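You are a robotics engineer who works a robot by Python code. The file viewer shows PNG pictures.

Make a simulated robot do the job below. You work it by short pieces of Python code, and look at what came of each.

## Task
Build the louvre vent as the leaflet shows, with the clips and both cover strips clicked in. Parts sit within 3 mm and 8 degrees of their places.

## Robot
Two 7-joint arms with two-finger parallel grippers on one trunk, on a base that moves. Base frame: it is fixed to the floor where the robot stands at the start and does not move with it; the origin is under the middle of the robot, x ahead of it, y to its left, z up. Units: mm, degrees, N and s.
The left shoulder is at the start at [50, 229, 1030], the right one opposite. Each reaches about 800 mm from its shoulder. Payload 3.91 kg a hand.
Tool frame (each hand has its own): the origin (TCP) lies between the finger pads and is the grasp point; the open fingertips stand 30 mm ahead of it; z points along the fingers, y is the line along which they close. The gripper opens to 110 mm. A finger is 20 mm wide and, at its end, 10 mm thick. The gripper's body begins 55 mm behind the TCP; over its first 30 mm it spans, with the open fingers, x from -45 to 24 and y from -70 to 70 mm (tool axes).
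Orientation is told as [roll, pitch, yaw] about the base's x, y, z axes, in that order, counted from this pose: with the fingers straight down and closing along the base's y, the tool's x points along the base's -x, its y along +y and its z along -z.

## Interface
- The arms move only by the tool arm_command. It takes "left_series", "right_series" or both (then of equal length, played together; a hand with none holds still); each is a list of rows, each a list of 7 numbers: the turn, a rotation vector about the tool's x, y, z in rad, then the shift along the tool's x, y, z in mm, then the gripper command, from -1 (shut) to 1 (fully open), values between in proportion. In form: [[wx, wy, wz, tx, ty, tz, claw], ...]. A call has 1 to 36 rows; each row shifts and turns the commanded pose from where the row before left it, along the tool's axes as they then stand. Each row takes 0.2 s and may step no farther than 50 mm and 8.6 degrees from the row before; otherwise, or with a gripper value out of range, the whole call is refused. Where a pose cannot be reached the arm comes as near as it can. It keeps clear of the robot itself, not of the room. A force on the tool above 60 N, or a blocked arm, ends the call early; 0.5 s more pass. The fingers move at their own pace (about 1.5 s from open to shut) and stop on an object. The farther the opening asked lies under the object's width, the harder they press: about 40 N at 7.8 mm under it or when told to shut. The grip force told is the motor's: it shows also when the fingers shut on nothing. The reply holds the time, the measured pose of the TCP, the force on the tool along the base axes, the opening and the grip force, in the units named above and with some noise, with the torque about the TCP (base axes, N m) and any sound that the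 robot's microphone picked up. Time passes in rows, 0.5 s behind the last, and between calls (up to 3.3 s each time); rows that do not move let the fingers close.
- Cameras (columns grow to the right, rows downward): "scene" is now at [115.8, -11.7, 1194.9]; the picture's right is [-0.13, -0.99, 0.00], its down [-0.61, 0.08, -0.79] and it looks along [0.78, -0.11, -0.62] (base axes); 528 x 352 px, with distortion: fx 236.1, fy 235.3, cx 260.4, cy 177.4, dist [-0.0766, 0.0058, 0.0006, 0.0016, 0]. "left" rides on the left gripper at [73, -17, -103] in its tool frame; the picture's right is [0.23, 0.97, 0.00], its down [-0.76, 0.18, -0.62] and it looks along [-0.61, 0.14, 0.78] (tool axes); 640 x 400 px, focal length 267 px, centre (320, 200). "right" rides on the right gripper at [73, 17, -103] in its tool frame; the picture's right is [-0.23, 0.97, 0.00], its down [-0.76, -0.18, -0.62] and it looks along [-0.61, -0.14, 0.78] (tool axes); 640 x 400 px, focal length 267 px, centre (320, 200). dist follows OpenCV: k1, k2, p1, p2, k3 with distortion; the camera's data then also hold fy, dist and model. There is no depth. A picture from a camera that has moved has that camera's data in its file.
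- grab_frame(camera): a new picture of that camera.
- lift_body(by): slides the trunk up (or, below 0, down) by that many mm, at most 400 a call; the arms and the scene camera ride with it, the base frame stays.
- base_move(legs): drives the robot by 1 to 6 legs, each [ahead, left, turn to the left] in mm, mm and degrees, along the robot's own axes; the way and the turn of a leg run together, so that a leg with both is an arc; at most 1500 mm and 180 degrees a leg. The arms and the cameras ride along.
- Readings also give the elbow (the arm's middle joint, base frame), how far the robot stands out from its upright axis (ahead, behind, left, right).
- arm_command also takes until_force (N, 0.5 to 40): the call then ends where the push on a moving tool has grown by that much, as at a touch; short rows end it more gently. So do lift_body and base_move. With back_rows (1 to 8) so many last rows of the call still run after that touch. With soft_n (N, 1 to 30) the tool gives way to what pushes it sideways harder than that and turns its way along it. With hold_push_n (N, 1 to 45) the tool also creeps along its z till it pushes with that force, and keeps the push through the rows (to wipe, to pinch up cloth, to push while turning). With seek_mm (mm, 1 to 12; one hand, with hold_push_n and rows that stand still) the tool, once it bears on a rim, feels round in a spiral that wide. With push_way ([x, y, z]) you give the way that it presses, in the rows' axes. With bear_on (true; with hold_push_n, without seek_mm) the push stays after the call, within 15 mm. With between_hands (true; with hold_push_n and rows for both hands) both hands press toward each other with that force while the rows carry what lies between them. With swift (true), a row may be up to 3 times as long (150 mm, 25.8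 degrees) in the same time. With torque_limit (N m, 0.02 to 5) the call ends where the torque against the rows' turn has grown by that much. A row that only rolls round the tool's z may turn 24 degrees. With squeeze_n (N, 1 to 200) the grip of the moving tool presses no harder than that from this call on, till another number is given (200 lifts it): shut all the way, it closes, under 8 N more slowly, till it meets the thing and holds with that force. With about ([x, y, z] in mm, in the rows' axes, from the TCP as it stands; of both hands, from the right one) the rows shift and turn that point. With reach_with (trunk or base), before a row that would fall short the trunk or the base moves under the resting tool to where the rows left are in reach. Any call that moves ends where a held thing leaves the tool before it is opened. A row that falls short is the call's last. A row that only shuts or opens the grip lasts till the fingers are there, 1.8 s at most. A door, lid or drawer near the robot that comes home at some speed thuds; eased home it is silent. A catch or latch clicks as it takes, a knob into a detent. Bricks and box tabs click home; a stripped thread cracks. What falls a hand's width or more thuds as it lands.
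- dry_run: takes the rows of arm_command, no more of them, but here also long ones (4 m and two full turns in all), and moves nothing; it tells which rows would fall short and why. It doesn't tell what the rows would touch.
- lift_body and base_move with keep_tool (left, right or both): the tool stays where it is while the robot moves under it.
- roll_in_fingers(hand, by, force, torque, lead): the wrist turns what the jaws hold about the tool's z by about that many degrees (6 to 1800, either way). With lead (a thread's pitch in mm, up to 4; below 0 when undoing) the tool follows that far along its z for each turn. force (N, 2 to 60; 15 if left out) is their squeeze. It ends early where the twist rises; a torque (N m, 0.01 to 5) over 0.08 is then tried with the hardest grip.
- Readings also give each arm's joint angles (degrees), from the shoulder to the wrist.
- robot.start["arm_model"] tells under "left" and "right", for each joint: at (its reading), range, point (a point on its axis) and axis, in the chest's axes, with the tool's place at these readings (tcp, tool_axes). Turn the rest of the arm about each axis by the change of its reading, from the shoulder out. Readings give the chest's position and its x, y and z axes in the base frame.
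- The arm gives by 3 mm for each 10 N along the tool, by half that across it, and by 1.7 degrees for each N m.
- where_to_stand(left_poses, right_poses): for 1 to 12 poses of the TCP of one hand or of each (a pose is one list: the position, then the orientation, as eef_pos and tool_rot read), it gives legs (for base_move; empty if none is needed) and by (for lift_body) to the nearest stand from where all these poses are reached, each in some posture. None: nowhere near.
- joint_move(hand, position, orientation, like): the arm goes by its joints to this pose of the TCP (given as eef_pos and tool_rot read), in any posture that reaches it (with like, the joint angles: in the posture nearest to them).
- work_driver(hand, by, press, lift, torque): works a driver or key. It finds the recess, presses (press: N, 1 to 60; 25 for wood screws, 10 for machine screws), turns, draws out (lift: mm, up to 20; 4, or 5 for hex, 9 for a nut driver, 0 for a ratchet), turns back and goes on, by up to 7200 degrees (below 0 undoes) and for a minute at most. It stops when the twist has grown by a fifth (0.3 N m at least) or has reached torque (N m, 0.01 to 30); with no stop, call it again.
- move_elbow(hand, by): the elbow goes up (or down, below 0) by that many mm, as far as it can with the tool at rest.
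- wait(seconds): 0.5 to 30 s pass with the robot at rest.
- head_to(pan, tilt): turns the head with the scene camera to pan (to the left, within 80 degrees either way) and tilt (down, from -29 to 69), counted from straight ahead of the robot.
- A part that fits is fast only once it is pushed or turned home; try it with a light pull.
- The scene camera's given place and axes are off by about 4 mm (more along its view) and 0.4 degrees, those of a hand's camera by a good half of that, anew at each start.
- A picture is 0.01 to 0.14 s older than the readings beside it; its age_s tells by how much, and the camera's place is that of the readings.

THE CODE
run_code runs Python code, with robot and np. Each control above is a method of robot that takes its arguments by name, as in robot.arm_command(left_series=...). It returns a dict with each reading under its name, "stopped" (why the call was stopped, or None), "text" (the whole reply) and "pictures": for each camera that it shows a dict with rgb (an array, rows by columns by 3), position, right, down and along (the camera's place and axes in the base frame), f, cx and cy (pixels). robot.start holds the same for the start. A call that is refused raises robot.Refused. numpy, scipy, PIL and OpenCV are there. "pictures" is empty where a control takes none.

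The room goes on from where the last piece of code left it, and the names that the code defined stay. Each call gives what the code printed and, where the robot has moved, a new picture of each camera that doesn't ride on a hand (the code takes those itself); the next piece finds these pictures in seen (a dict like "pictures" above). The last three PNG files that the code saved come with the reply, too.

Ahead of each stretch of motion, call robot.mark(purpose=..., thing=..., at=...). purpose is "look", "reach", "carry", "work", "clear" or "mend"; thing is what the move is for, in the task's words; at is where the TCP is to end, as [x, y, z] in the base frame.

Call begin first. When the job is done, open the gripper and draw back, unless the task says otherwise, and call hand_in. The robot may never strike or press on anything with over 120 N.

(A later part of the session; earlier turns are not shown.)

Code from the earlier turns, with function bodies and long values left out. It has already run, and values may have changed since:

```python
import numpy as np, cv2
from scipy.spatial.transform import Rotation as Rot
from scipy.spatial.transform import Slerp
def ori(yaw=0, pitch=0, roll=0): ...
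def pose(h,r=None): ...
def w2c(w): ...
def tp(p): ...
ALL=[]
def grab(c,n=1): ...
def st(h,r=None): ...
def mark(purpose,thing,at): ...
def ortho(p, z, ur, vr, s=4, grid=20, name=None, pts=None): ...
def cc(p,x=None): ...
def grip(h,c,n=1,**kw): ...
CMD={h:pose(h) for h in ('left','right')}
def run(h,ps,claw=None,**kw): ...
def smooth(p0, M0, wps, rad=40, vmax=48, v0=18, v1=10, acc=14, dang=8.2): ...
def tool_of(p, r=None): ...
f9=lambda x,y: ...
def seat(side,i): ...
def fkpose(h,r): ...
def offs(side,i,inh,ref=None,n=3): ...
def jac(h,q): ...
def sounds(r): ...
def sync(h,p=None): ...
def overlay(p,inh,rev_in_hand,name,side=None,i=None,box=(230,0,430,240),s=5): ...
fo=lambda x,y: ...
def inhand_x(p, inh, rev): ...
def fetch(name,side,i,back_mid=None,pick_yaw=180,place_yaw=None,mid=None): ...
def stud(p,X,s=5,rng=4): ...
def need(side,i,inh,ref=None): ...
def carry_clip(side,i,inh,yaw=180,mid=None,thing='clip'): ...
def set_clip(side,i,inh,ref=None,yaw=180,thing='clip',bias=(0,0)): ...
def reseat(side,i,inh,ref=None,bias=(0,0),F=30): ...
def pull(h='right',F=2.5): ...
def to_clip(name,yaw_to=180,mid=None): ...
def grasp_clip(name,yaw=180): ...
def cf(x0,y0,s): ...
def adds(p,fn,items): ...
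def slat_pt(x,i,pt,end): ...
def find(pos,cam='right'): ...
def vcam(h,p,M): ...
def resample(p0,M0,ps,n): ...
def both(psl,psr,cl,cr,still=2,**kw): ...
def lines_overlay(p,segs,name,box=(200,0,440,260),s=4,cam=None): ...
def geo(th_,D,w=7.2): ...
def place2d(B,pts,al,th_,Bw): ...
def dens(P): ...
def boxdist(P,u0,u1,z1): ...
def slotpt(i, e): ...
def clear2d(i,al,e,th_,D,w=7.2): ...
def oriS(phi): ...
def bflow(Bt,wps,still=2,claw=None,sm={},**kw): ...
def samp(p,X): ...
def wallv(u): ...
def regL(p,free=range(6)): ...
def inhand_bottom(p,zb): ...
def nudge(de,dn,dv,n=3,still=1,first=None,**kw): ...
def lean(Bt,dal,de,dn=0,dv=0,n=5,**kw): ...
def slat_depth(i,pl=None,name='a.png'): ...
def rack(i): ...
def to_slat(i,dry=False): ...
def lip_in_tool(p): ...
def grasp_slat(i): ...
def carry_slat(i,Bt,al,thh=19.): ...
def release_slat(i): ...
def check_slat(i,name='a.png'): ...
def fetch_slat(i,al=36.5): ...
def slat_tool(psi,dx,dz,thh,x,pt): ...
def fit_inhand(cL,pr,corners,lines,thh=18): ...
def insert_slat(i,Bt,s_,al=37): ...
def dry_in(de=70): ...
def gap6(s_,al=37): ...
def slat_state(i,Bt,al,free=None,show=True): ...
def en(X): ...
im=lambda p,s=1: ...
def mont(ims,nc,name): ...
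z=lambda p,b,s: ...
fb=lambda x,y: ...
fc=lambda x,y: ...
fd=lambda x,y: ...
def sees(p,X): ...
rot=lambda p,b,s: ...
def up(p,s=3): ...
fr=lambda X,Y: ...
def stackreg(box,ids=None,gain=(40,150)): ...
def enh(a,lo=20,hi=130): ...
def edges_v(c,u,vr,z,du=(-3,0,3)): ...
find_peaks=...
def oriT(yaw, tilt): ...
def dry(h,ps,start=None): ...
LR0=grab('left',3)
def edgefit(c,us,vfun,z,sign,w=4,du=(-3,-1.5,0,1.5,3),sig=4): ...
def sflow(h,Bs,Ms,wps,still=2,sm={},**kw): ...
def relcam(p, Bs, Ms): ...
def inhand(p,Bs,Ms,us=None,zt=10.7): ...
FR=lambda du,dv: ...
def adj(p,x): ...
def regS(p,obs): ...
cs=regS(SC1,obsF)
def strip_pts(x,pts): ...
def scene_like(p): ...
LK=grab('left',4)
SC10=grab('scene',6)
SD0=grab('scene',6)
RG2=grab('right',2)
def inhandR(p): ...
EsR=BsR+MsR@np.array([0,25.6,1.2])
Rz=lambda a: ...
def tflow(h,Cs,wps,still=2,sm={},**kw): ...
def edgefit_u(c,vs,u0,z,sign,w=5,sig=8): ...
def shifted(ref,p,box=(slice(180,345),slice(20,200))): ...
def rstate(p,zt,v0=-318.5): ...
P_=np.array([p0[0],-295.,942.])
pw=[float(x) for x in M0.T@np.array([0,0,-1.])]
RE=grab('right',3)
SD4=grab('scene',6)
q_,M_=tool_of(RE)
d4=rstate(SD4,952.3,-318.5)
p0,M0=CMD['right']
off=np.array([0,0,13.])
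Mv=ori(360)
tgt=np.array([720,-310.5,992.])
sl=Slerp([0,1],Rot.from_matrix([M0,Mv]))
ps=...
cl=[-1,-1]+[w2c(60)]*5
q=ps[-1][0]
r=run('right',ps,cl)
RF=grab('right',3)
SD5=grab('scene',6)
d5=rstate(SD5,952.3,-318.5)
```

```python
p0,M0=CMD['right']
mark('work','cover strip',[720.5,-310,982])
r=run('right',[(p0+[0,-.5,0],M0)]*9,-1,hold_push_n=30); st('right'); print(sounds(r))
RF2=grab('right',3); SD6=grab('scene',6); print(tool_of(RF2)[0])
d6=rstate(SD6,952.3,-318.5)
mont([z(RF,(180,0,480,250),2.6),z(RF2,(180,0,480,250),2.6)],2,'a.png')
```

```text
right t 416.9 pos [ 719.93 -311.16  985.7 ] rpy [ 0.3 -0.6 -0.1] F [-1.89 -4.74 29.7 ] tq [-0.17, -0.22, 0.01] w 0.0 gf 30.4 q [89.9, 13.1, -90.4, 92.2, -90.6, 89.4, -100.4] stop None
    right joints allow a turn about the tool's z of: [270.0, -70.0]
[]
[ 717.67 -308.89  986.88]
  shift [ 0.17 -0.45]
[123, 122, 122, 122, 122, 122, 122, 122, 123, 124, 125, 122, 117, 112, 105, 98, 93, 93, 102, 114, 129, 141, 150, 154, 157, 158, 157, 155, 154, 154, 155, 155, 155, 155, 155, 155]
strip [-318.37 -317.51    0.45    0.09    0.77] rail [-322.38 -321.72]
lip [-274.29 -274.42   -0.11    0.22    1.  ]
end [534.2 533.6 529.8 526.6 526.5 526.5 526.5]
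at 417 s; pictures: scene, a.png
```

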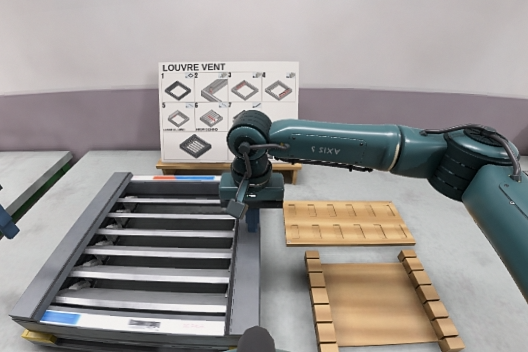

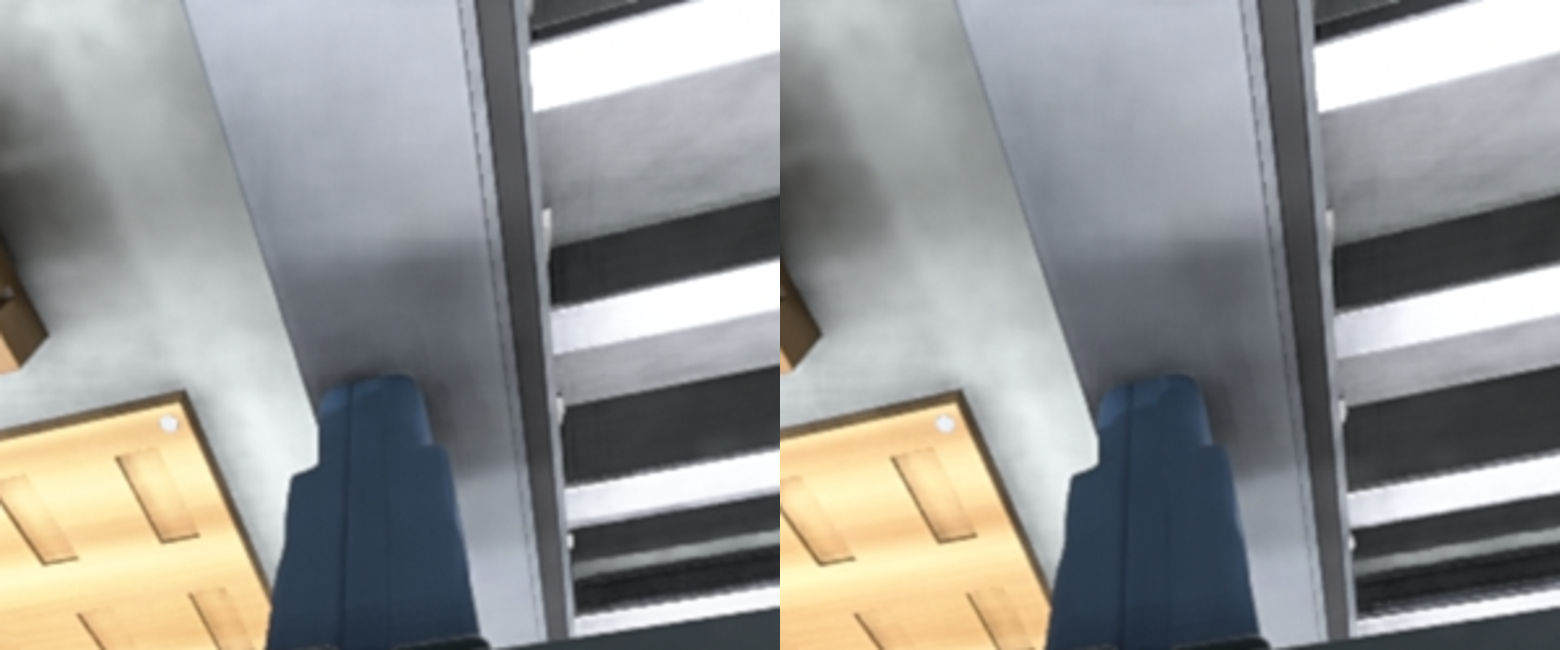

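```python
from scipy.ndimage import gaussian_filter1d as gf
def prof_u(c,vs,z,ur):
    u=np.arange(ur[0],ur[1],.1); g=np.mean([samp(c,np.stack([u,np.full_like(u,v),np.full_like(u,z)],1)) for v in vs],0)
    gr=gf(g,4,order=1)*10; k,_=find_peaks(abs(gr),height=12,distance=10); return [(float(round(u[i],1)),int(gr[i])) for i in k]
def prof_v(c,us,z,vr,h=8):
    v=np.arange(vr[0],vr[1],.05); g=np.mean([samp(c,np.stack([np.full_like(v,u),v,np.full_like(v,z)],1)) for u in us],0)
    gr=gf(g,5,order=1)*20; k,_=find_peaks(abs(gr),height=h,distance=12); return [(float(round(v[i],2)),int(gr[i])) for i in k]
for nm in ('RC','RD','RE','RF','RF2'):
    c=cc(globals()[nm]); print(nm,np.round(c['position'],1)); print('  strip',prof_v(c,np.arange(660,700,1.),952.3,(-330,-265))); print('  slats',prof_u(c,np.arange(-228,-214,1.),936.2,(672,838)))
for nm in ('LB','LC','LD','LE','LF','LK'):
    c=cc(globals()[nm]); print(nm,np.round(c['position'],1)); print('  strip',prof_v(c,np.arange(740,780,1.) if nm!='LK' else np.arange(620,660,1.),952.3,(35,100))); print('  slats',prof_u(c,np.arange(-25,-10,1.),936.2,(640,800) if nm!='LK' else (550,730)))
print('table R',prof_v(cc(RG2),np.arange(870,890,1.),860.5,(-840,-775)))
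```

```text
RC [ 643.7 -296.1 1082.8]
  strip [(-327.75, -47), (-326.7, 8), (-282.8, -46), (-281.9, 24), (-279.85, -90), (-278.85, 17), (-274.25, -14), (-273.25, 92), (-271.35, 18), (-270.5, -26)]
  slats [(673.7, -43), (697.1, -20), (698.7, -63), (713.8, 100), (725.6, -45), (738.4, -78), (765.6, 77), (778.2, -92), (790.4, 19), (795.9, -17), (818.5, -15), (824.4, 18)]
RD [ 644.  -294.8 1078.5]
  strip [(-325.0, -49), (-324.0, 11), (-281.7, -46), (-280.85, 27), (-278.9, -94), (-277.95, 17), (-273.55, -14), (-272.6, 90), (-271.0, 17), (-270.15, -23)]
  slats [(674.0, -43), (697.0, -24), (698.7, -60), (714.2, 101), (725.9, -42), (738.1, -79), (766.0, 79), (778.6, -90), (789.4, 20), (795.2, -17), (814.7, -14), (820.4, 18)]
RE [ 643.  -299.1 1077. ]
  strip [(-324.5, -43), (-323.55, 13), (-281.0, -44), (-280.1, 28), (-278.2, -92), (-277.25, 17), (-272.85, -12), (-271.85, 94), (-270.25, -25)]
  slats [(674.3, -43), (697.1, -22), (698.6, -58), (714.8, 94), (726.5, -40), (738.2, -74), (767.0, 75), (779.7, -73), (789.0, 18), (794.4, -14), (823.8, 15)]
RF [ 645.8 -294.1 1091.5]
  strip [(-323.95, -40), (-322.95, 10), (-280.75, -45), (-279.8, 32), (-277.9, -95), (-276.85, 14), (-272.65, -13), (-271.65, 86), (-270.1, 17), (-269.1, -14)]
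  slats [(674.2, -45), (698.5, -22), (700.4, -58), (714.4, 105), (726.1, -42), (740.6, -76), (766.3, 81), (778.5, -26), (781.1, -72), (794.8, 39), (800.6, -40), (818.2, 63), (827.9, -75)]
RF2 [ 642.  -294.2 1086.6]
  strip [(-323.9, -52), (-322.85, 9), (-280.8, -42), (-279.9, 27), (-278.0, -88), (-277.0, 14), (-272.7, -12), (-271.7, 86), (-270.15, 20), (-269.2, -24)]
  slats [(672.7, -48), (696.3, -21), (698.0, -59), (713.1, 105), (724.7, -46), (738.0, -76), (765.1, 75), (778.0, -88), (790.9, 40), (796.6, -39), (810.6, 12), (813.9, 22), (817.1, 62), (825.2, -73)]
LB [ 764.2  114.6 1102.2]
  strip [(35.45, 8), (36.5, -101), (37.45, 28), (42.75, -49), (43.8, 147), (45.75, -58), (46.65, 68), (92.4, -71), (93.65, -62), (94.85, -32), (95.6, 77), (99.6, -62)]
  slats [(642.3, -16), (716.4, 110), (717.8, -13), (727.8, -60), (766.5, -27), (768.1, 144), (779.3, -61)]
LC [ 764.9  113.1 1095.8]
  strip [(39.15, 9), (40.15, -102), (41.05, 24), (45.8, -46), (46.8, 149), (48.55, -57), (49.4, 69), (92.05, -82), (92.95, 22), (93.95, -56), (94.8, -42), (95.5, 71), (96.15, 37), (99.35, -68)]
  slats [(647.5, -15), (714.6, 110), (726.1, -54), (765.0, -17), (766.5, 132), (777.7, -58)]
LD [ 765.5  111.9 1093.7]
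  strip [(40.45, 10), (41.4, -101), (42.35, 21), (46.9, -44), (47.9, 142), (49.55, -55), (50.4, 67), (91.95, -81), (92.95, 11), (94.0, -35), (95.15, -46), (95.9, 68), (99.35, -65)]
  slats [(716.6, 105), (728.0, -54), (766.6, -23), (768.1, 136), (779.2, -58)]
LE [ 765.6  115.5 1097.8]
  strip [(35.35, -18), (37.3, 30), (39.05, -50), (40.0, 14), (40.75, -9), (41.75, 34), (43.35, -12), (44.75, -10), (45.7, 60), (47.3, -20), (48.25, 24), (81.3, -18), (85.7, -21), (90.05, -38), (91.6, 9), (92.5, -24), (93.95, -14), (94.75, 22), (96.05, -11), (96.8, 16), (99.25, -27)]
  slats [(662.2, 30), (673.7, -23), (714.2, 81), (725.8, -42), (764.3, -12), (766.1, 76), (777.5, -39)]
LF [ 766.6  128.2 1103. ]
  strip [(35.3, -64), (36.15, 17), (40.7, -37), (41.85, 126), (43.35, -45), (44.35, 48), (85.6, 8), (86.65, -76), (89.6, 8), (90.4, -22), (91.4, -35), (92.2, 74), (92.9, -34), (93.55, 27), (99.5, -60)]
  slats [(646.7, 54), (659.7, -15), (661.6, 96), (673.1, -62), (713.9, 113), (725.6, -55), (765.0, -12), (766.5, 125), (777.8, -61)]
LK [ 700.6  140.5 1179.4]
  strip [(40.05, 11), (41.35, -79), (42.7, 9), (46.45, -22), (47.75, 97), (49.15, -29), (50.3, 22), (91.65, -47), (93.25, 8), (94.75, -36), (96.45, 40), (97.8, 22)]
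  slats [(560.5, 106), (562.6, -13), (570.5, 12), (572.3, -45), (612.3, 86), (622.3, 15), (623.8, -55), (664.0, 101), (675.4, -56), (711.1, -36), (714.6, -16), (715.6, 160), (726.9, -44)]
table R [(-838.2, -9), (-834.65, -34), (-833.25, 8), (-831.9, -45), (-830.8, 8), (-826.9, -8), (-825.7, 54), (-823.25, 25), (-781.85, -29), (-780.75, 19), (-776.65, 10)]
at 417 s; pictures: none, as the robot has not moved
```

```python
g_=robot.grab_frame(camera='right'); print(g_['text'][:900])
def grab(c,n=1):
    rs=[robot.grab_frame(camera=c) for i in range(n)]
    for r_ in rs:
        if 'heard' in r_['text']: print('   !! in picture reply:',[l for l in r_['text'].split('\n') if 'heard' in l])
    ps=[r_['pictures'][c] for r_ in rs]; q=tp(ps[0])
    if n>1: q['rgb']=np.clip(np.mean([p['rgb'].astype(float) for p in ps],0)+.5,0,255).astype(np.uint8)
    q['cam']=c; ALL.append(q); q['id']=len(ALL)-1
    return q
p0,M0=CMD['right']
mark('work','cover strip',p0+[0,0,-1])
r=run('right',[(p0+[-.3,-.8,0],M0)]+[(p0+[-.5,-1.5,0],M0)]*6,-1,hold_push_n=42); st('right'); print(sounds(r))
RF3=grab('right',3); print(tool_of(RF3)[0]); c=cc(RF3)
print('  strip',prof_v(c,np.arange(660,700,1.),952.3,(-330,-265))); print('  slats',prof_u(c,np.arange(-228,-214,1.),936.2,(672,838)))
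```

```text
taken
right t 418.5 pos [ 719.89 -311.26  985.7 ] rpy [ 0.4 -0.7 -0.1] F [-0.49 -1.1  40.9 ] tq [-0.19, -0.11, -0.03] w 0.0 gf 30.8 q [89.8, 13.3, -90.3, 92.3, -90.7, 89.2, -100.5] stop None
    right joints allow a turn about the tool's z of: [270.0, -70.0]
[]
[ 719.07 -308.68  985.58]
  strip [(-323.25, -49), (-322.25, 9), (-280.6, -44), (-279.7, 29), (-277.8, -91), (-276.8, 14), (-272.55, -13), (-271.6, 88), (-270.05, 18), (-269.15, -23)]
  slats [(673.9, -47), (697.1, -22), (698.9, -60), (713.9, 107), (725.4, -44), (738.6, -76), (765.4, 77), (778.2, -91), (791.0, 41), (796.5, -41), (810.4, 15), (813.8, 25), (817.0, 61), (825.7, -74)]
at 419 s; pictures: scene
```

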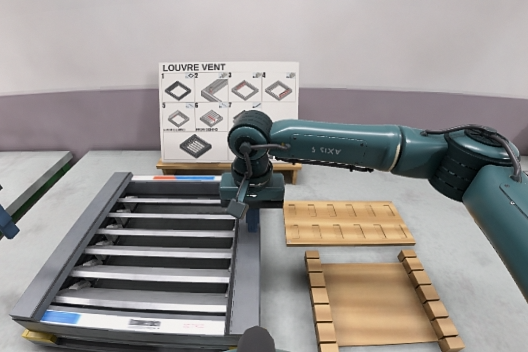

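```python
p0,M0=CMD['right']; Mv=ori(360)
mark('reach','cover strip',[720,-298.7,976])
ps=[(p0+[0,0,10],M0),(p0+[0,0,21],M0),(p0+[0,1,29],Mv),(p0+[0,5,32],Mv),(p0+[0,9,32],Mv),(p0+[0,12,31],Mv),(p0+[0,12.5,29],Mv),(p0+[0,12.5,27],Mv)]
r=run('right',ps,[-1,-1]+[w2c(66)]*6); st('right'); print(sounds(r))
RP=grab('right',3); sync('right',RP); c=cc(RP); print(tool_of(RP)[0])
print('  strip',prof_v(c,np.arange(660,700,1.),955,(-330,-262)))
ortho(c,955,(650,790),(-350,-245),s=6,grid=10,name='a.png')
```

```text
err [  0.57  -0.71 -19.6 ] [-0.4  1.3  0.1]
right t 420.6 pos [ 720.46 -299.47  993.1 ] rpy [-0.4  1.3  0.1] F [ 1.01 -0.15 -0.5 ] tq [0.02, -0.03, 0.0] w 65.5 gf 0.1 q [90.4, 10.8, -89.7, 89.4, -88.5, 90.9, -101.0] stop None
    right joints allow a turn about the tool's z of: [270.0, -70.0]
[]
[ 717.58 -298.9   992.46]
  strip [(-324.15, -49), (-323.05, 8), (-281.95, -40), (-281.05, 23), (-279.15, -81), (-278.1, 10), (-274.15, -10), (-273.15, 73), (-270.65, 24), (-269.8, -9), (-267.0, -13)]
at 421 s; pictures: scene, a.png
```

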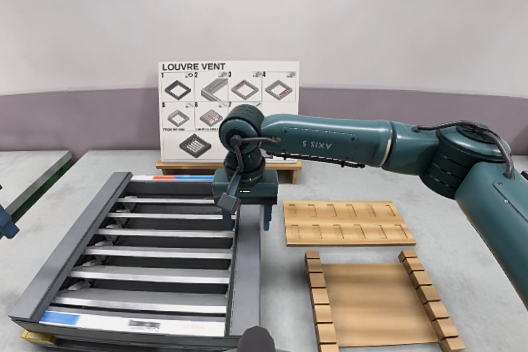

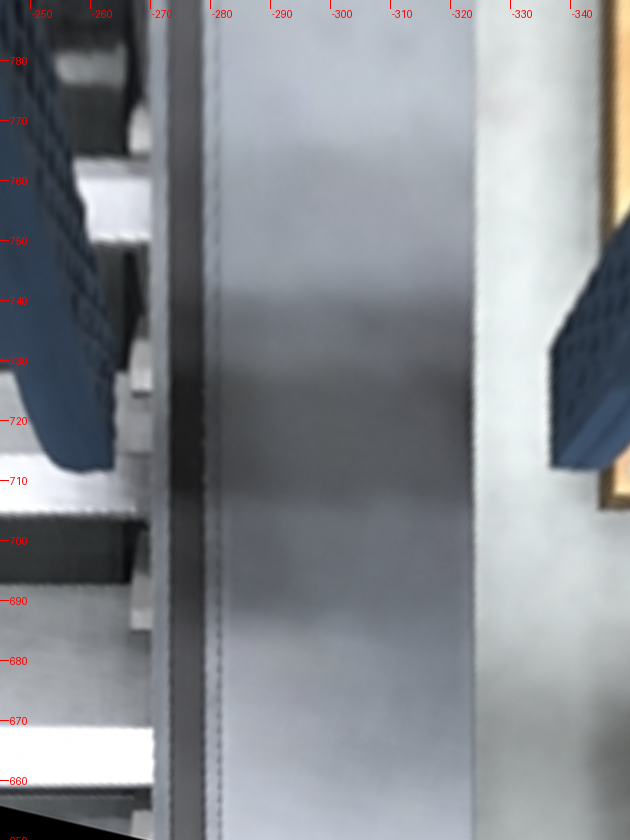

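```python
p0,M0=CMD['right']; Mv=ori(360); q=np.array([p0[0],p0[1]+1.0,976.5])
ps=[(p0+(q-p0)*t,Mv) for t in (.25,.6,.87,1,1)]
r=run('right',ps,w2c(62),until_force=3); st('right')
if not r['stopped']:
    r=grip('right',-1,squeeze_n=18); st('right'); print(sounds(r))
RQ=grab('right',3); c=cc(RQ); print(tool_of(RQ)[0])
print('  strip',prof_v(c,np.arange(660,700,1.),955,(-330,-262))); print('  slats',prof_u(c,np.arange(-228,-214,1.),936.2,(672,800)))
z(RQ,(180,0,480,250),3).save('a.png')
```

```text
err [ 0.7  -0.07 -1.8 ] [ 0.3 -0.   0. ]
right t 422.0 pos [ 719.72 -298.26  974.7 ] rpy [ 0.3  0.  -0. ] F [0.04 0.41 0.1 ] tq [-0.01, -0.03, -0.03] w 62.3 gf 0.0 q [88.9, 11.1, -91.0, 90.6, -91.1, 88.6, -100.1] stop None
    right joints allow a turn about the tool's z of: [270.0, -70.0]
right t 423.0 pos [ 719.79 -298.07  974.8 ] rpy [ 0.1  0.  -0.1] F [ 0.08 -0.67  0.  ] tq [0.01, 0.03, -0.03] w 53.2 gf 14.9 q [88.8, 11.1, -91.0, 90.6, -91.1, 88.5, -100.1] stop None
    right joints allow a turn about the tool's z of: [270.0, -70.0]
[]
[ 717.19 -298.27  975.66]
  strip [(-325.95, -75), (-324.9, 10), (-283.15, -44), (-282.3, 13), (-280.45, -72), (-279.5, 12), (-275.3, -10), (-274.35, 79), (-271.85, 16), (-271.1, -8), (-268.05, -13), (-266.8, 9)]
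  slats [(672.6, -48), (697.1, -59), (713.1, 102), (724.7, -47), (736.6, -77), (763.2, 30), (765.2, 81), (777.9, -88), (787.6, 20), (793.3, -18)]
at 423 s; pictures: scene, a.png
```

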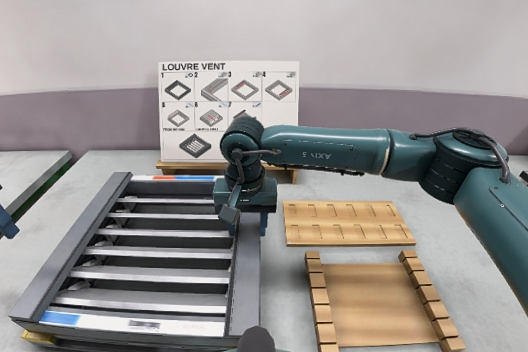

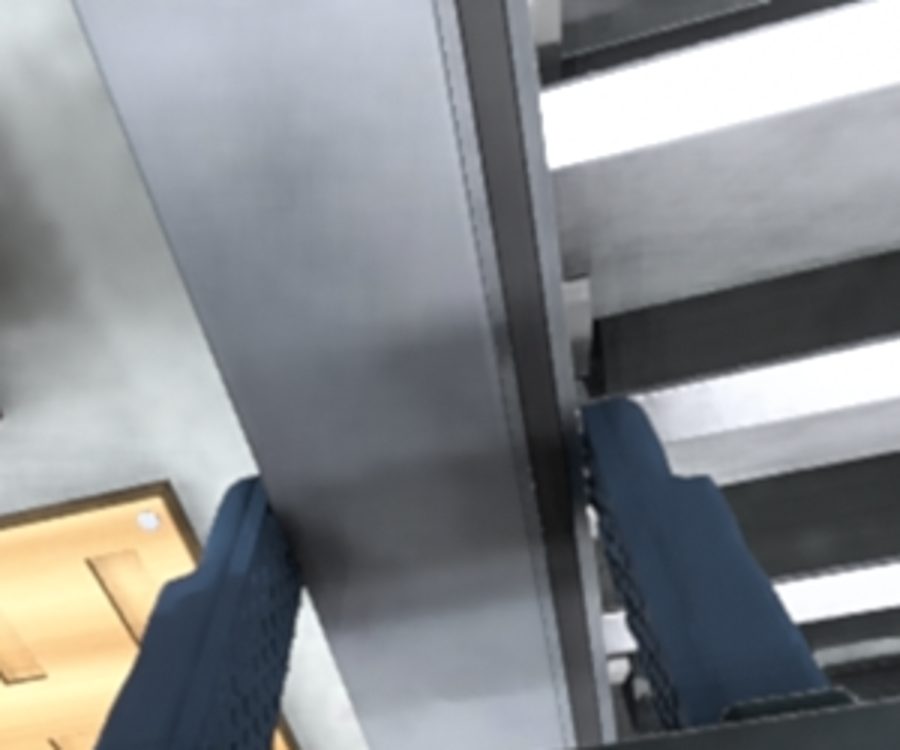

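```python
p0,M0=CMD['right']; z0=pose('right')[0][2]
mark('work','cover strip',p0+[0,0,2])
r=run('right',[(p0+[0,0,z_],M0) for z_ in np.arange(1,11)*.5],until_force=4.2); st('right'); print(sounds(r),'rose',pose('right')[0][2]-z0)
RR=grab('right',3); c=cc(RR); print(tool_of(RR)[0])
print('  strip',prof_v(c,np.arange(660,700,1.),955,(-330,-262))); print('  slats',prof_u(c,np.arange(-228,-214,1.),936.2,(672,800)))
mont([z(RQ,(180,0,480,250),2.6),z(RR,(180,0,480,250),2.6)],2,'a.png')
```

```text
err [ 0.62  0.6  -1.7 ] [-0.  -0.1 -0.1]
right t 425.4 pos [ 719.64 -297.59  979.8 ] rpy [ 0.  -0.1 -0.1] F [ 0.62  0.84 -1.6 ] tq [-0.01, -0.02, 0.02] w 53.1 gf 15.0 q [89.4, 10.8, -90.7, 90.2, -90.6, 89.2, -100.1] stop None
    right joints allow a turn about the tool's z of: [270.0, -70.0]
[] rose 5.0
[ 718.55 -296.96  980.64]
  strip [(-326.3, -69), (-325.25, 11), (-281.75, -47), (-280.85, 16), (-278.9, -75), (-277.95, 13), (-273.55, -11), (-272.6, 84), (-270.2, 16), (-269.4, -8), (-266.95, -12)]
  slats [(673.2, -50), (696.5, -18), (698.3, -61), (713.4, 102), (724.9, -46), (737.8, -77), (765.2, 80), (777.8, -89), (789.7, 22), (795.2, -18)]
at 425 s; pictures: scene, a.png
```

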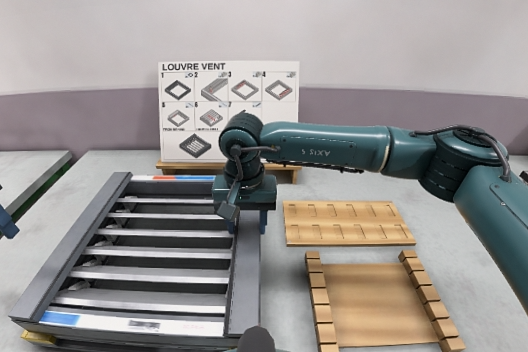

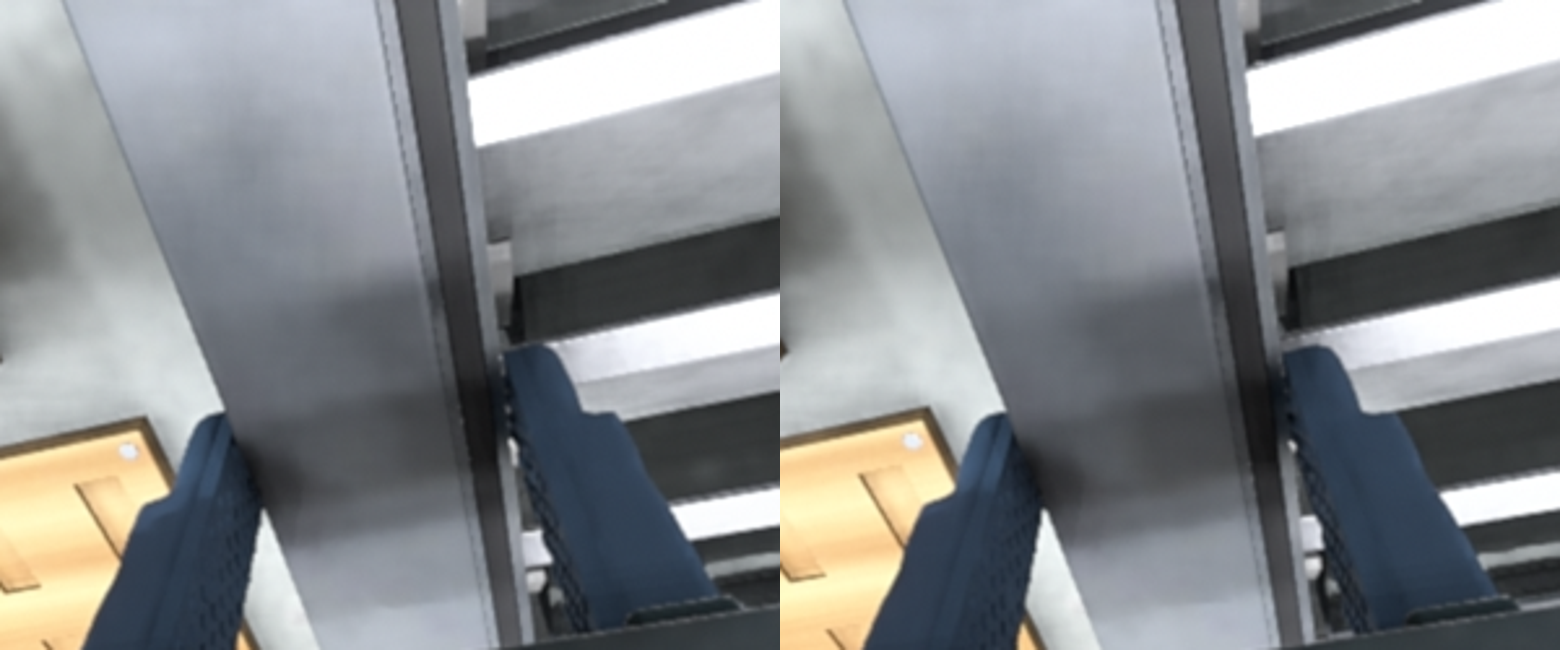

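```python
def pu(c,vs,z,ur,sig=6,h=6):
    u=np.arange(ur[0],ur[1],.1); g=np.mean([samp(c,np.stack([u,np.full_like(u,v),np.full_like(u,z)],1)) for v in vs],0)
    gr=gf(g,sig,order=1)*10; k,_=find_peaks(abs(gr),height=h,distance=10); return [(float(round(u[i],1)),int(gr[i])) for i in k]
c10=scene_like(SC10); print('scene cam',c10['position'])
print('SC1 frame front under strip',pu(cs,np.arange(55,88,1.),941.5,(512,532)))
print('SC1 frame far under strip',pu(cs,np.arange(55,85,1.),941.5,(905,935),sig=12,h=3))
print('SC10 strip near',pu(c10,np.arange(55,88,1.),952.5,(514,534)))
print('SC10 strip far',pu(c10,np.arange(55,88,1.),952.5,(900,940),sig=12,h=2))
ck=cc(LK); print('LK',ck['position'])
print('LK strip near',pu(ck,np.arange(60,88,1.),952.5,(510,534),sig=4))
print('LK frame front',pu(ck,np.arange(-60,-10,1.),941.5,(510,556),sig=4))
print('LK frame corner',pu(ck,np.arange(93.5,95,.3),941.5,(510,534),sig=4))
print('right, scene: frame front',pu(SD0,np.arange(-268,-240,1.),941.5,(515,535)),'strip',pu(d5,np.arange(-290,-278,1.),952.5,(517,537)))
# thickness and length from the table pictures
print('left on table near (LR0)',pu(cc(LR0),np.arange(225,235,1.),860.5,(755,775),sig=4),cc(LR0)['position'])
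mont([z(SC10,(185,312,245,345),14),z(SC10,(212,160,252,190),20),z(SD0,(0,305,45,335),16),z(SD0,(105,160,150,190),16)],2,'a.png')
```

```text
scene cam [ 400.39   -7.64 1344.21]
SC1 frame front under strip [(518.9, -15), (522.7, 69), (525.4, -51), (527.8, 9), (529.4, -9)]
SC1 frame far under strip [(918.1, -9)]
SC10 strip near [(517.7, -19), (519.6, 15), (523.7, 28)]
SC10 strip far [(919.6, 6)]
LK [ 700.6   140.53 1179.35]
LK strip near [(520.9, -36)]
LK frame front [(517.4, 6), (519.4, -23), (521.4, 43), (539.9, 24), (542.1, -62), (544.2, 7), (549.8, -47), (554.3, -6)]
LK frame corner [(518.2, 16), (520.1, -81), (521.9, 14), (523.9, -15), (526.9, 14), (528.9, -15), (531.7, 10), (533.4, -8)]
right, scene: frame front [(523.2, -12), (526.9, 56)] strip [(520.1, -7), (521.8, 12), (523.3, -7), (525.8, 41)]
left on table near (LR0) [(764.6, -26), (766.0, 12)] [ 858.4    82.81 1119.13]
at 425 s; pictures: a.png
```

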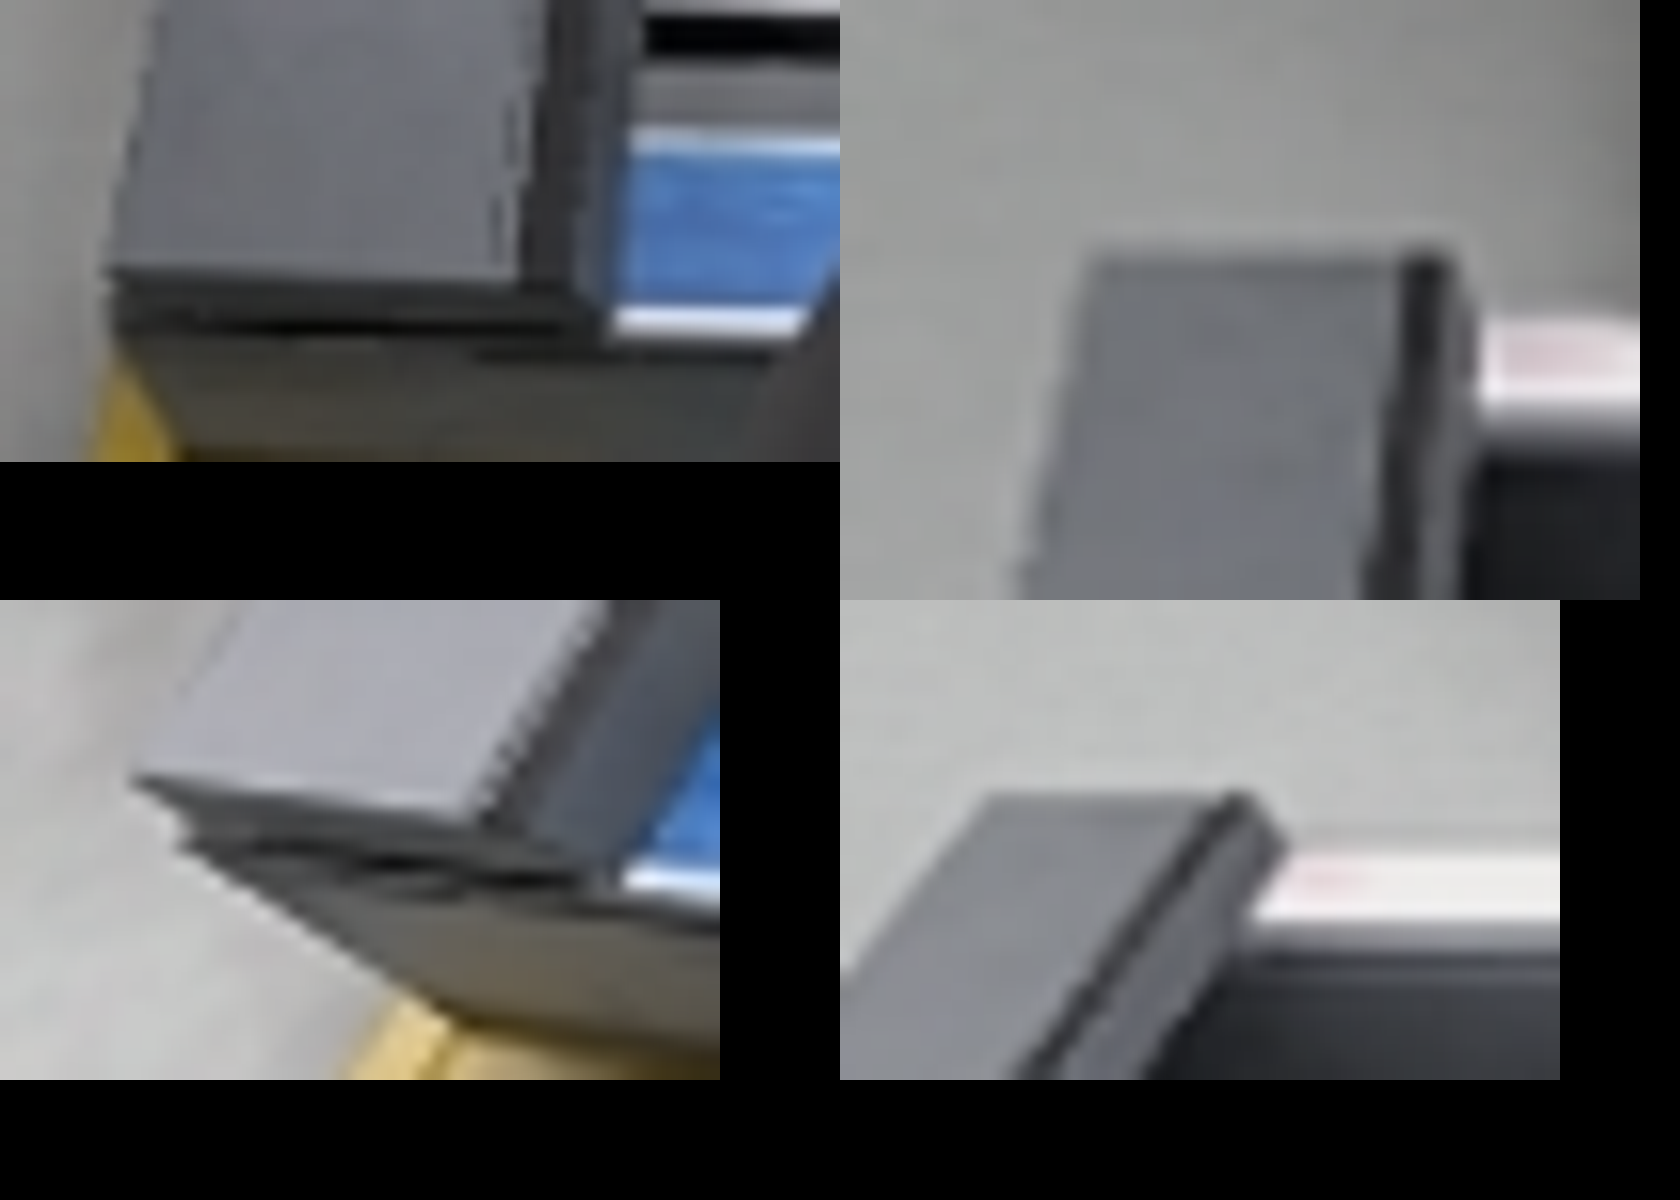

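```python
def rref(p):
    c=cc(p); q=tool_of(p)[0]
    e=prof_u(c,np.arange(-228,-214,1.),936.2,(705,775)); lips=[u for u,g_ in e if g_>60]
    s=prof_v(c,np.arange(684,694,1.),918.,(-272,-255),h=6)
    print('   TCP',np.round(q,1),'ahead of lips',np.round([q[0]-l for l in lips],2),'clip edges',[(round(q[1]-v,2),g_) for v,g_ in s])
for p in (RQ,RR): rref(p)
p0,M0=CMD['right']
mark('mend','cover strip',p0+[1.4,0,-7])
ps=[(p0+np.array(d),M0) for d in ((0,0,3),(.4,0,6),(1.1,0,6.5),(1.4,0,4),(1.4,0,2),(1.4,0,2))]
r=run('right',ps); st('right'); print(sounds(r))
RS_=grab('right',3); rref(RS_); SD7=grab('scene',6)
d7=rstate(SD7,952.5+pose('right')[0][2]-974.8,-318.5)
mont([z(RQ,(180,0,480,250),2.6),z(RS_,(180,0,480,250),2.6)],2,'a.png')
```

```text
TCP [ 717.2 -298.3  975.7] ahead of lips [  4.09 -48.01] clip edges [(np.float64(-26.82), 70), (np.float64(-28.27), -6), (np.float64(-30.62), -32), (np.float64(-36.47), 8)]
   TCP [ 718.5 -297.   980.6] ahead of lips [  5.15 -46.65] clip edges [(np.float64(-25.91), -15), (np.float64(-27.06), 73), (np.float64(-30.76), -25), (np.float64(-35.56), 6)]
   err [0.33 0.74 0.8 ] [-0.  -0.1 -0.1]
right t 426.7 pos [ 720.75 -297.45  984.3 ] rpy [ 0.  -0.1 -0.1] F [ 0.18 -0.38 -1.2 ] tq [0.01, -0.0, 0.02] w 53.1 gf 15.6 q [89.7, 10.9, -90.4, 90.2, -90.3, 89.5, -100.3] stop None
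    right joints allow a turn about the tool's z of: [270.0, -70.0]
[]
   TCP [ 719.3 -297.8  983. ] ahead of lips [  6.07 -45.53] clip edges [(np.float64(-26.11), -12), (np.float64(-27.21), 69), (np.float64(-30.96), -26)]
  shift [-0.08 -0.14]
[120, 120, 119, 119, 119, 119, 119, 119, 120, 120, 119, 116, 112, 110, 109, 109, 113, 121, 130, 139, 147, 151, 153, 154, 155, 154, 153, 153, 154, 154, 155, 155, 155, 155, 155, 155]
strip [-319.15 -318.86    0.16    0.44    0.96] rail [-322.38 -321.72]
lip [-275.06 -275.35   -0.23    0.16    1.  ]
end [532.7 530.6 526.9 526.6 526.5 526.6 526.7]
at 427 s; pictures: scene, a.png
```

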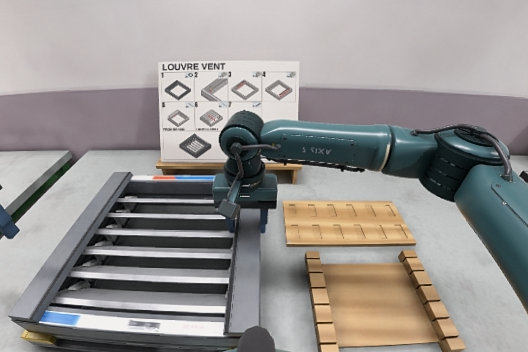

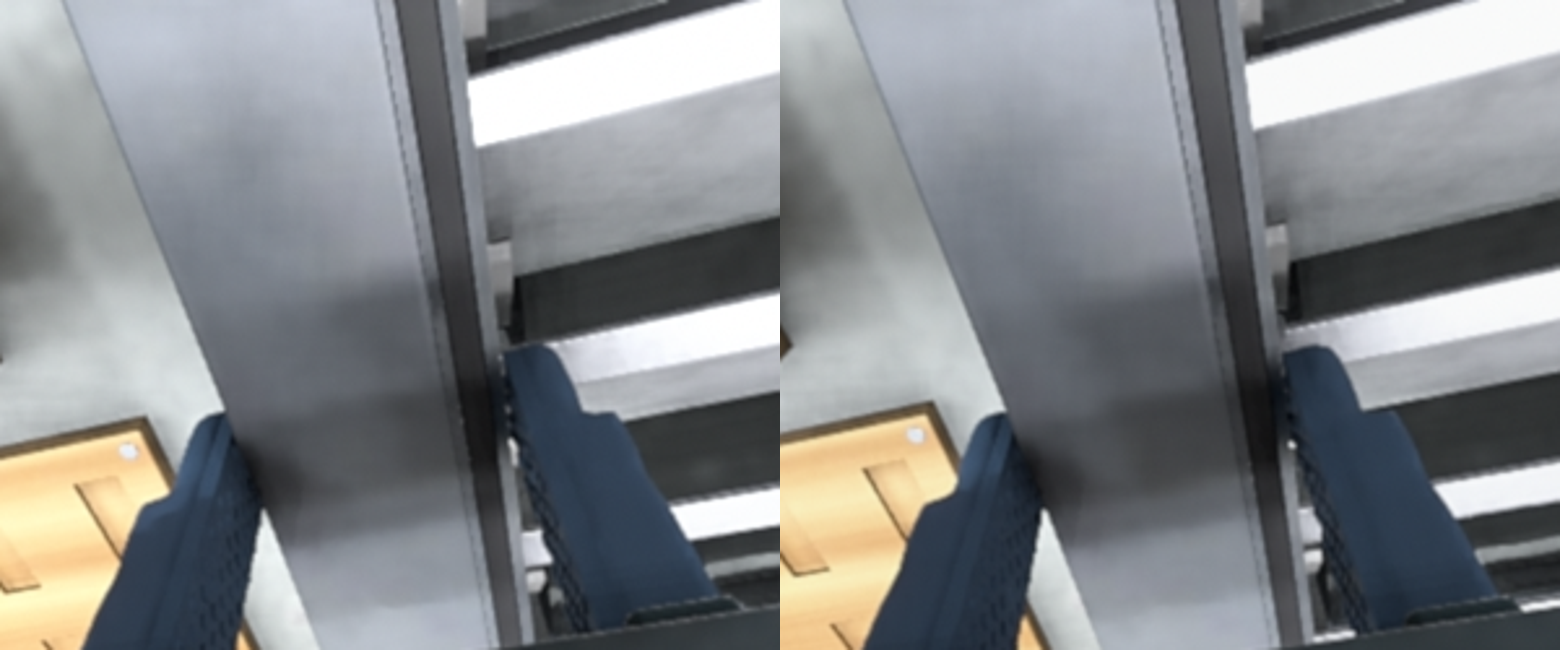

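```python
p0,M0=CMD['right']
ps=[(p0+[1.4*min(1,k/2),.2*min(1,k/2),-1.2*k],M0) for k in range(1,15)]
r=run('right',ps,until_force=5); st('right'); print(sounds(r))
RT_=grab('right',3); rref(RT_); SD8=grab('scene',6)
d8=rstate(SD8,952.5+pose('right')[0][2]-974.8,-318.5)
mont([z(RQ,(180,0,480,250),2.6),z(RT_,(180,0,480,250),2.6)],2,'a.png')
```

```text
right t 429.5 pos [ 721.74 -296.74  971.8 ] rpy [ 0.5  0.2 -0.3] F [-0.18 -1.42 -1.4 ] tq [0.32, 0.08, 0.0] w 53.0 gf 15.5 q [88.5, 11.0, -91.0, 89.8, -91.1, 88.3, -100.7] stop stopped in row 11 (right hand): the force on the tool changed by as much as was asked; the commanded pose now lies on the row's line, as far along as the tool got
    right joints allow a turn about the tool's z of: [270.0, -70.0]
    heard: snap
    stopped in row 11 (right hand): the force on the tool changed by as much as was asked; the commanded pose now lies on the row's line, as far along as the tool got
['heard: snap']
   TCP [ 720.6 -297.7  972.5] ahead of lips [  7.32 -44.38] clip edges [(np.float64(-25.88), -6), (np.float64(-26.83), 75), (np.float64(-28.18), -6), (np.float64(-30.63), -24), (np.float64(-36.13), 6)]
  shift [-0.08 -0.17]
[127, 127, 127, 127, 127, 127, 127, 128, 130, 131, 129, 123, 116, 107, 98, 91, 88, 92, 103, 117, 131, 142, 149, 154, 157, 156, 155, 154, 154, 153, 153, 154, 154, 154, 154, 154]
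strip [-318.52 -318.14    0.2     0.13    0.81] rail [-322.38 -321.72]
lip [-273.74 -274.43   -0.56    0.19    1.  ]
end [524.9 533.9 530.2 528.9 528.9 528.9 529. ]
at 429 s; pictures: scene, a.png
```

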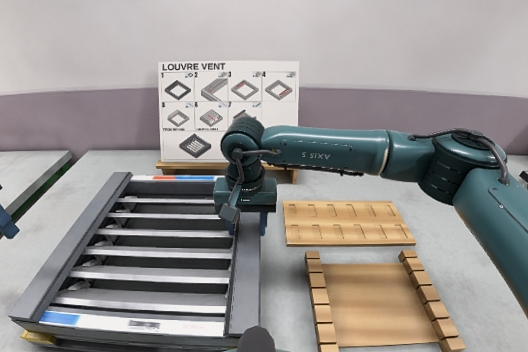

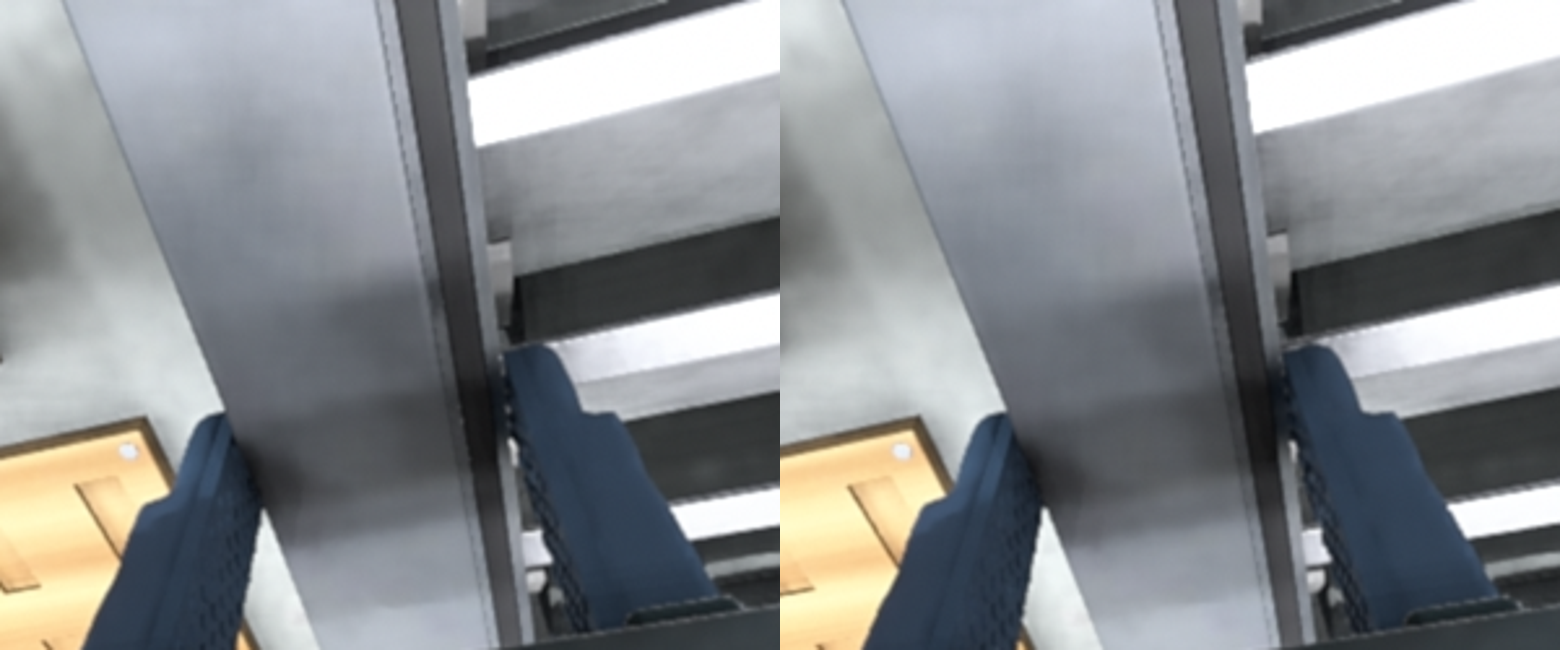

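```python
p0,M0=CMD['right']; z0=pose('right')[0][2]
mark('work','cover strip',p0+[0,0,1])
r=run('right',[(p0+[0,0,z_],M0) for z_ in np.arange(1,11)*.45],until_force=2.6); st('right'); print(sounds(r),'rose',pose('right')[0][2]-z0)
RU=grab('right',3); rref(RU)
```

```text
right t 431.0 pos [ 721.84 -296.78  972.  ] rpy [ 0.6  0.3 -0.3] F [-1.58  3.32 -2.7 ] tq [0.32, -0.04, 0.01] w 52.7 gf 14.9 q [88.5, 11.1, -90.9, 89.9, -91.1, 88.3, -100.7] stop stopped in row 5 (right hand): the force on the tool changed by as much as was asked; the commanded pose now lies on the row's line, as far along as the tool got
    right joints allow a turn about the tool's z of: [270.0, -70.0]
    stopped in row 5 (right hand): the force on the tool changed by as much as was asked; the commanded pose now lies on the row's line, as far along as the tool got
[] rose 0.20000000000004547
   TCP [ 720.6 -297.7  972.8] ahead of lips [  7.34 -44.26] clip edges [(np.float64(-25.94), -6), (np.float64(-26.89), 72), (np.float64(-30.69), -23), (np.float64(-31.94), 6), (np.float64(-36.19), 6)]
at 431 s; pictures: scene
```

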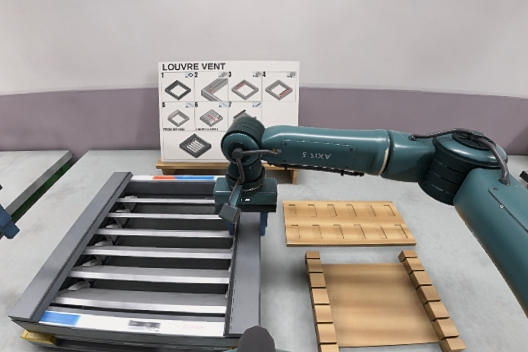

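```python
p0,M0=CMD['right']; parkR=np.array([640,-400,1085.])
mark('clear','cover strip',parkR)
ps=[(p0,M0)]*2+smooth(p0,M0,[(p0+[0,0,50],M0,25),(parkR,ori(360))],v0=6,acc=10,vmax=42)
r=run('right',ps,w2c(70),squeeze_n=200); st('right'); print(sounds(r))
RV=grab('right',4); sync('right',RV); SD9=grab('scene',6); LM=grab('left',4); sync('left',LM); cm=cc(LM); print(cm['position'],CMD['left'][0])
print('left strip',prof_v(cm,np.arange(620,660,1.),953.5,(30,110))); print('slats',prof_u(cm,np.arange(-25,-10,1.),936.2,(550,730)))
im(RV,2).save('a.png'); z(SD9,(0,150,300,352),5).save('b.png')
```

```text
err [-0.42 -0.25  2.7 ] [-0.7 -0.2  0.4]
right t 433.6 pos [ 639.58 -400.25 1087.7 ] rpy [-0.7 -0.2  0.4] F [-0.44 -0.06 -0.4 ] tq [0.01, -0.03, 0.02] w 70.3 gf 0.0 q [98.8, 31.0, -80.0, 117.2, -76.8, 99.9, -92.0] stop None
    right joints allow a turn about the tool's z of: [300.0, -80.0]
[]
[ 697.94  147.65 1180.36] [ 625.09  131.61 1073.28]
left strip [(39.3, 10), (40.6, -72), (41.95, 9), (45.65, -22), (46.95, 95), (48.4, -29), (49.55, 22), (91.0, -47), (94.5, -29), (96.1, 25), (97.65, 39), (104.15, -55), (105.55, 54), (106.6, -18), (107.45, 13)]
slats [(559.5, 76), (570.2, 25), (571.9, -30), (611.8, 64), (622.1, 20), (623.6, -42), (664.0, 97), (675.4, -56), (711.1, -36), (713.8, 12), (714.8, -53), (715.9, 180), (727.2, -44)]
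at 434 s; pictures: scene, a.png, b.png
```

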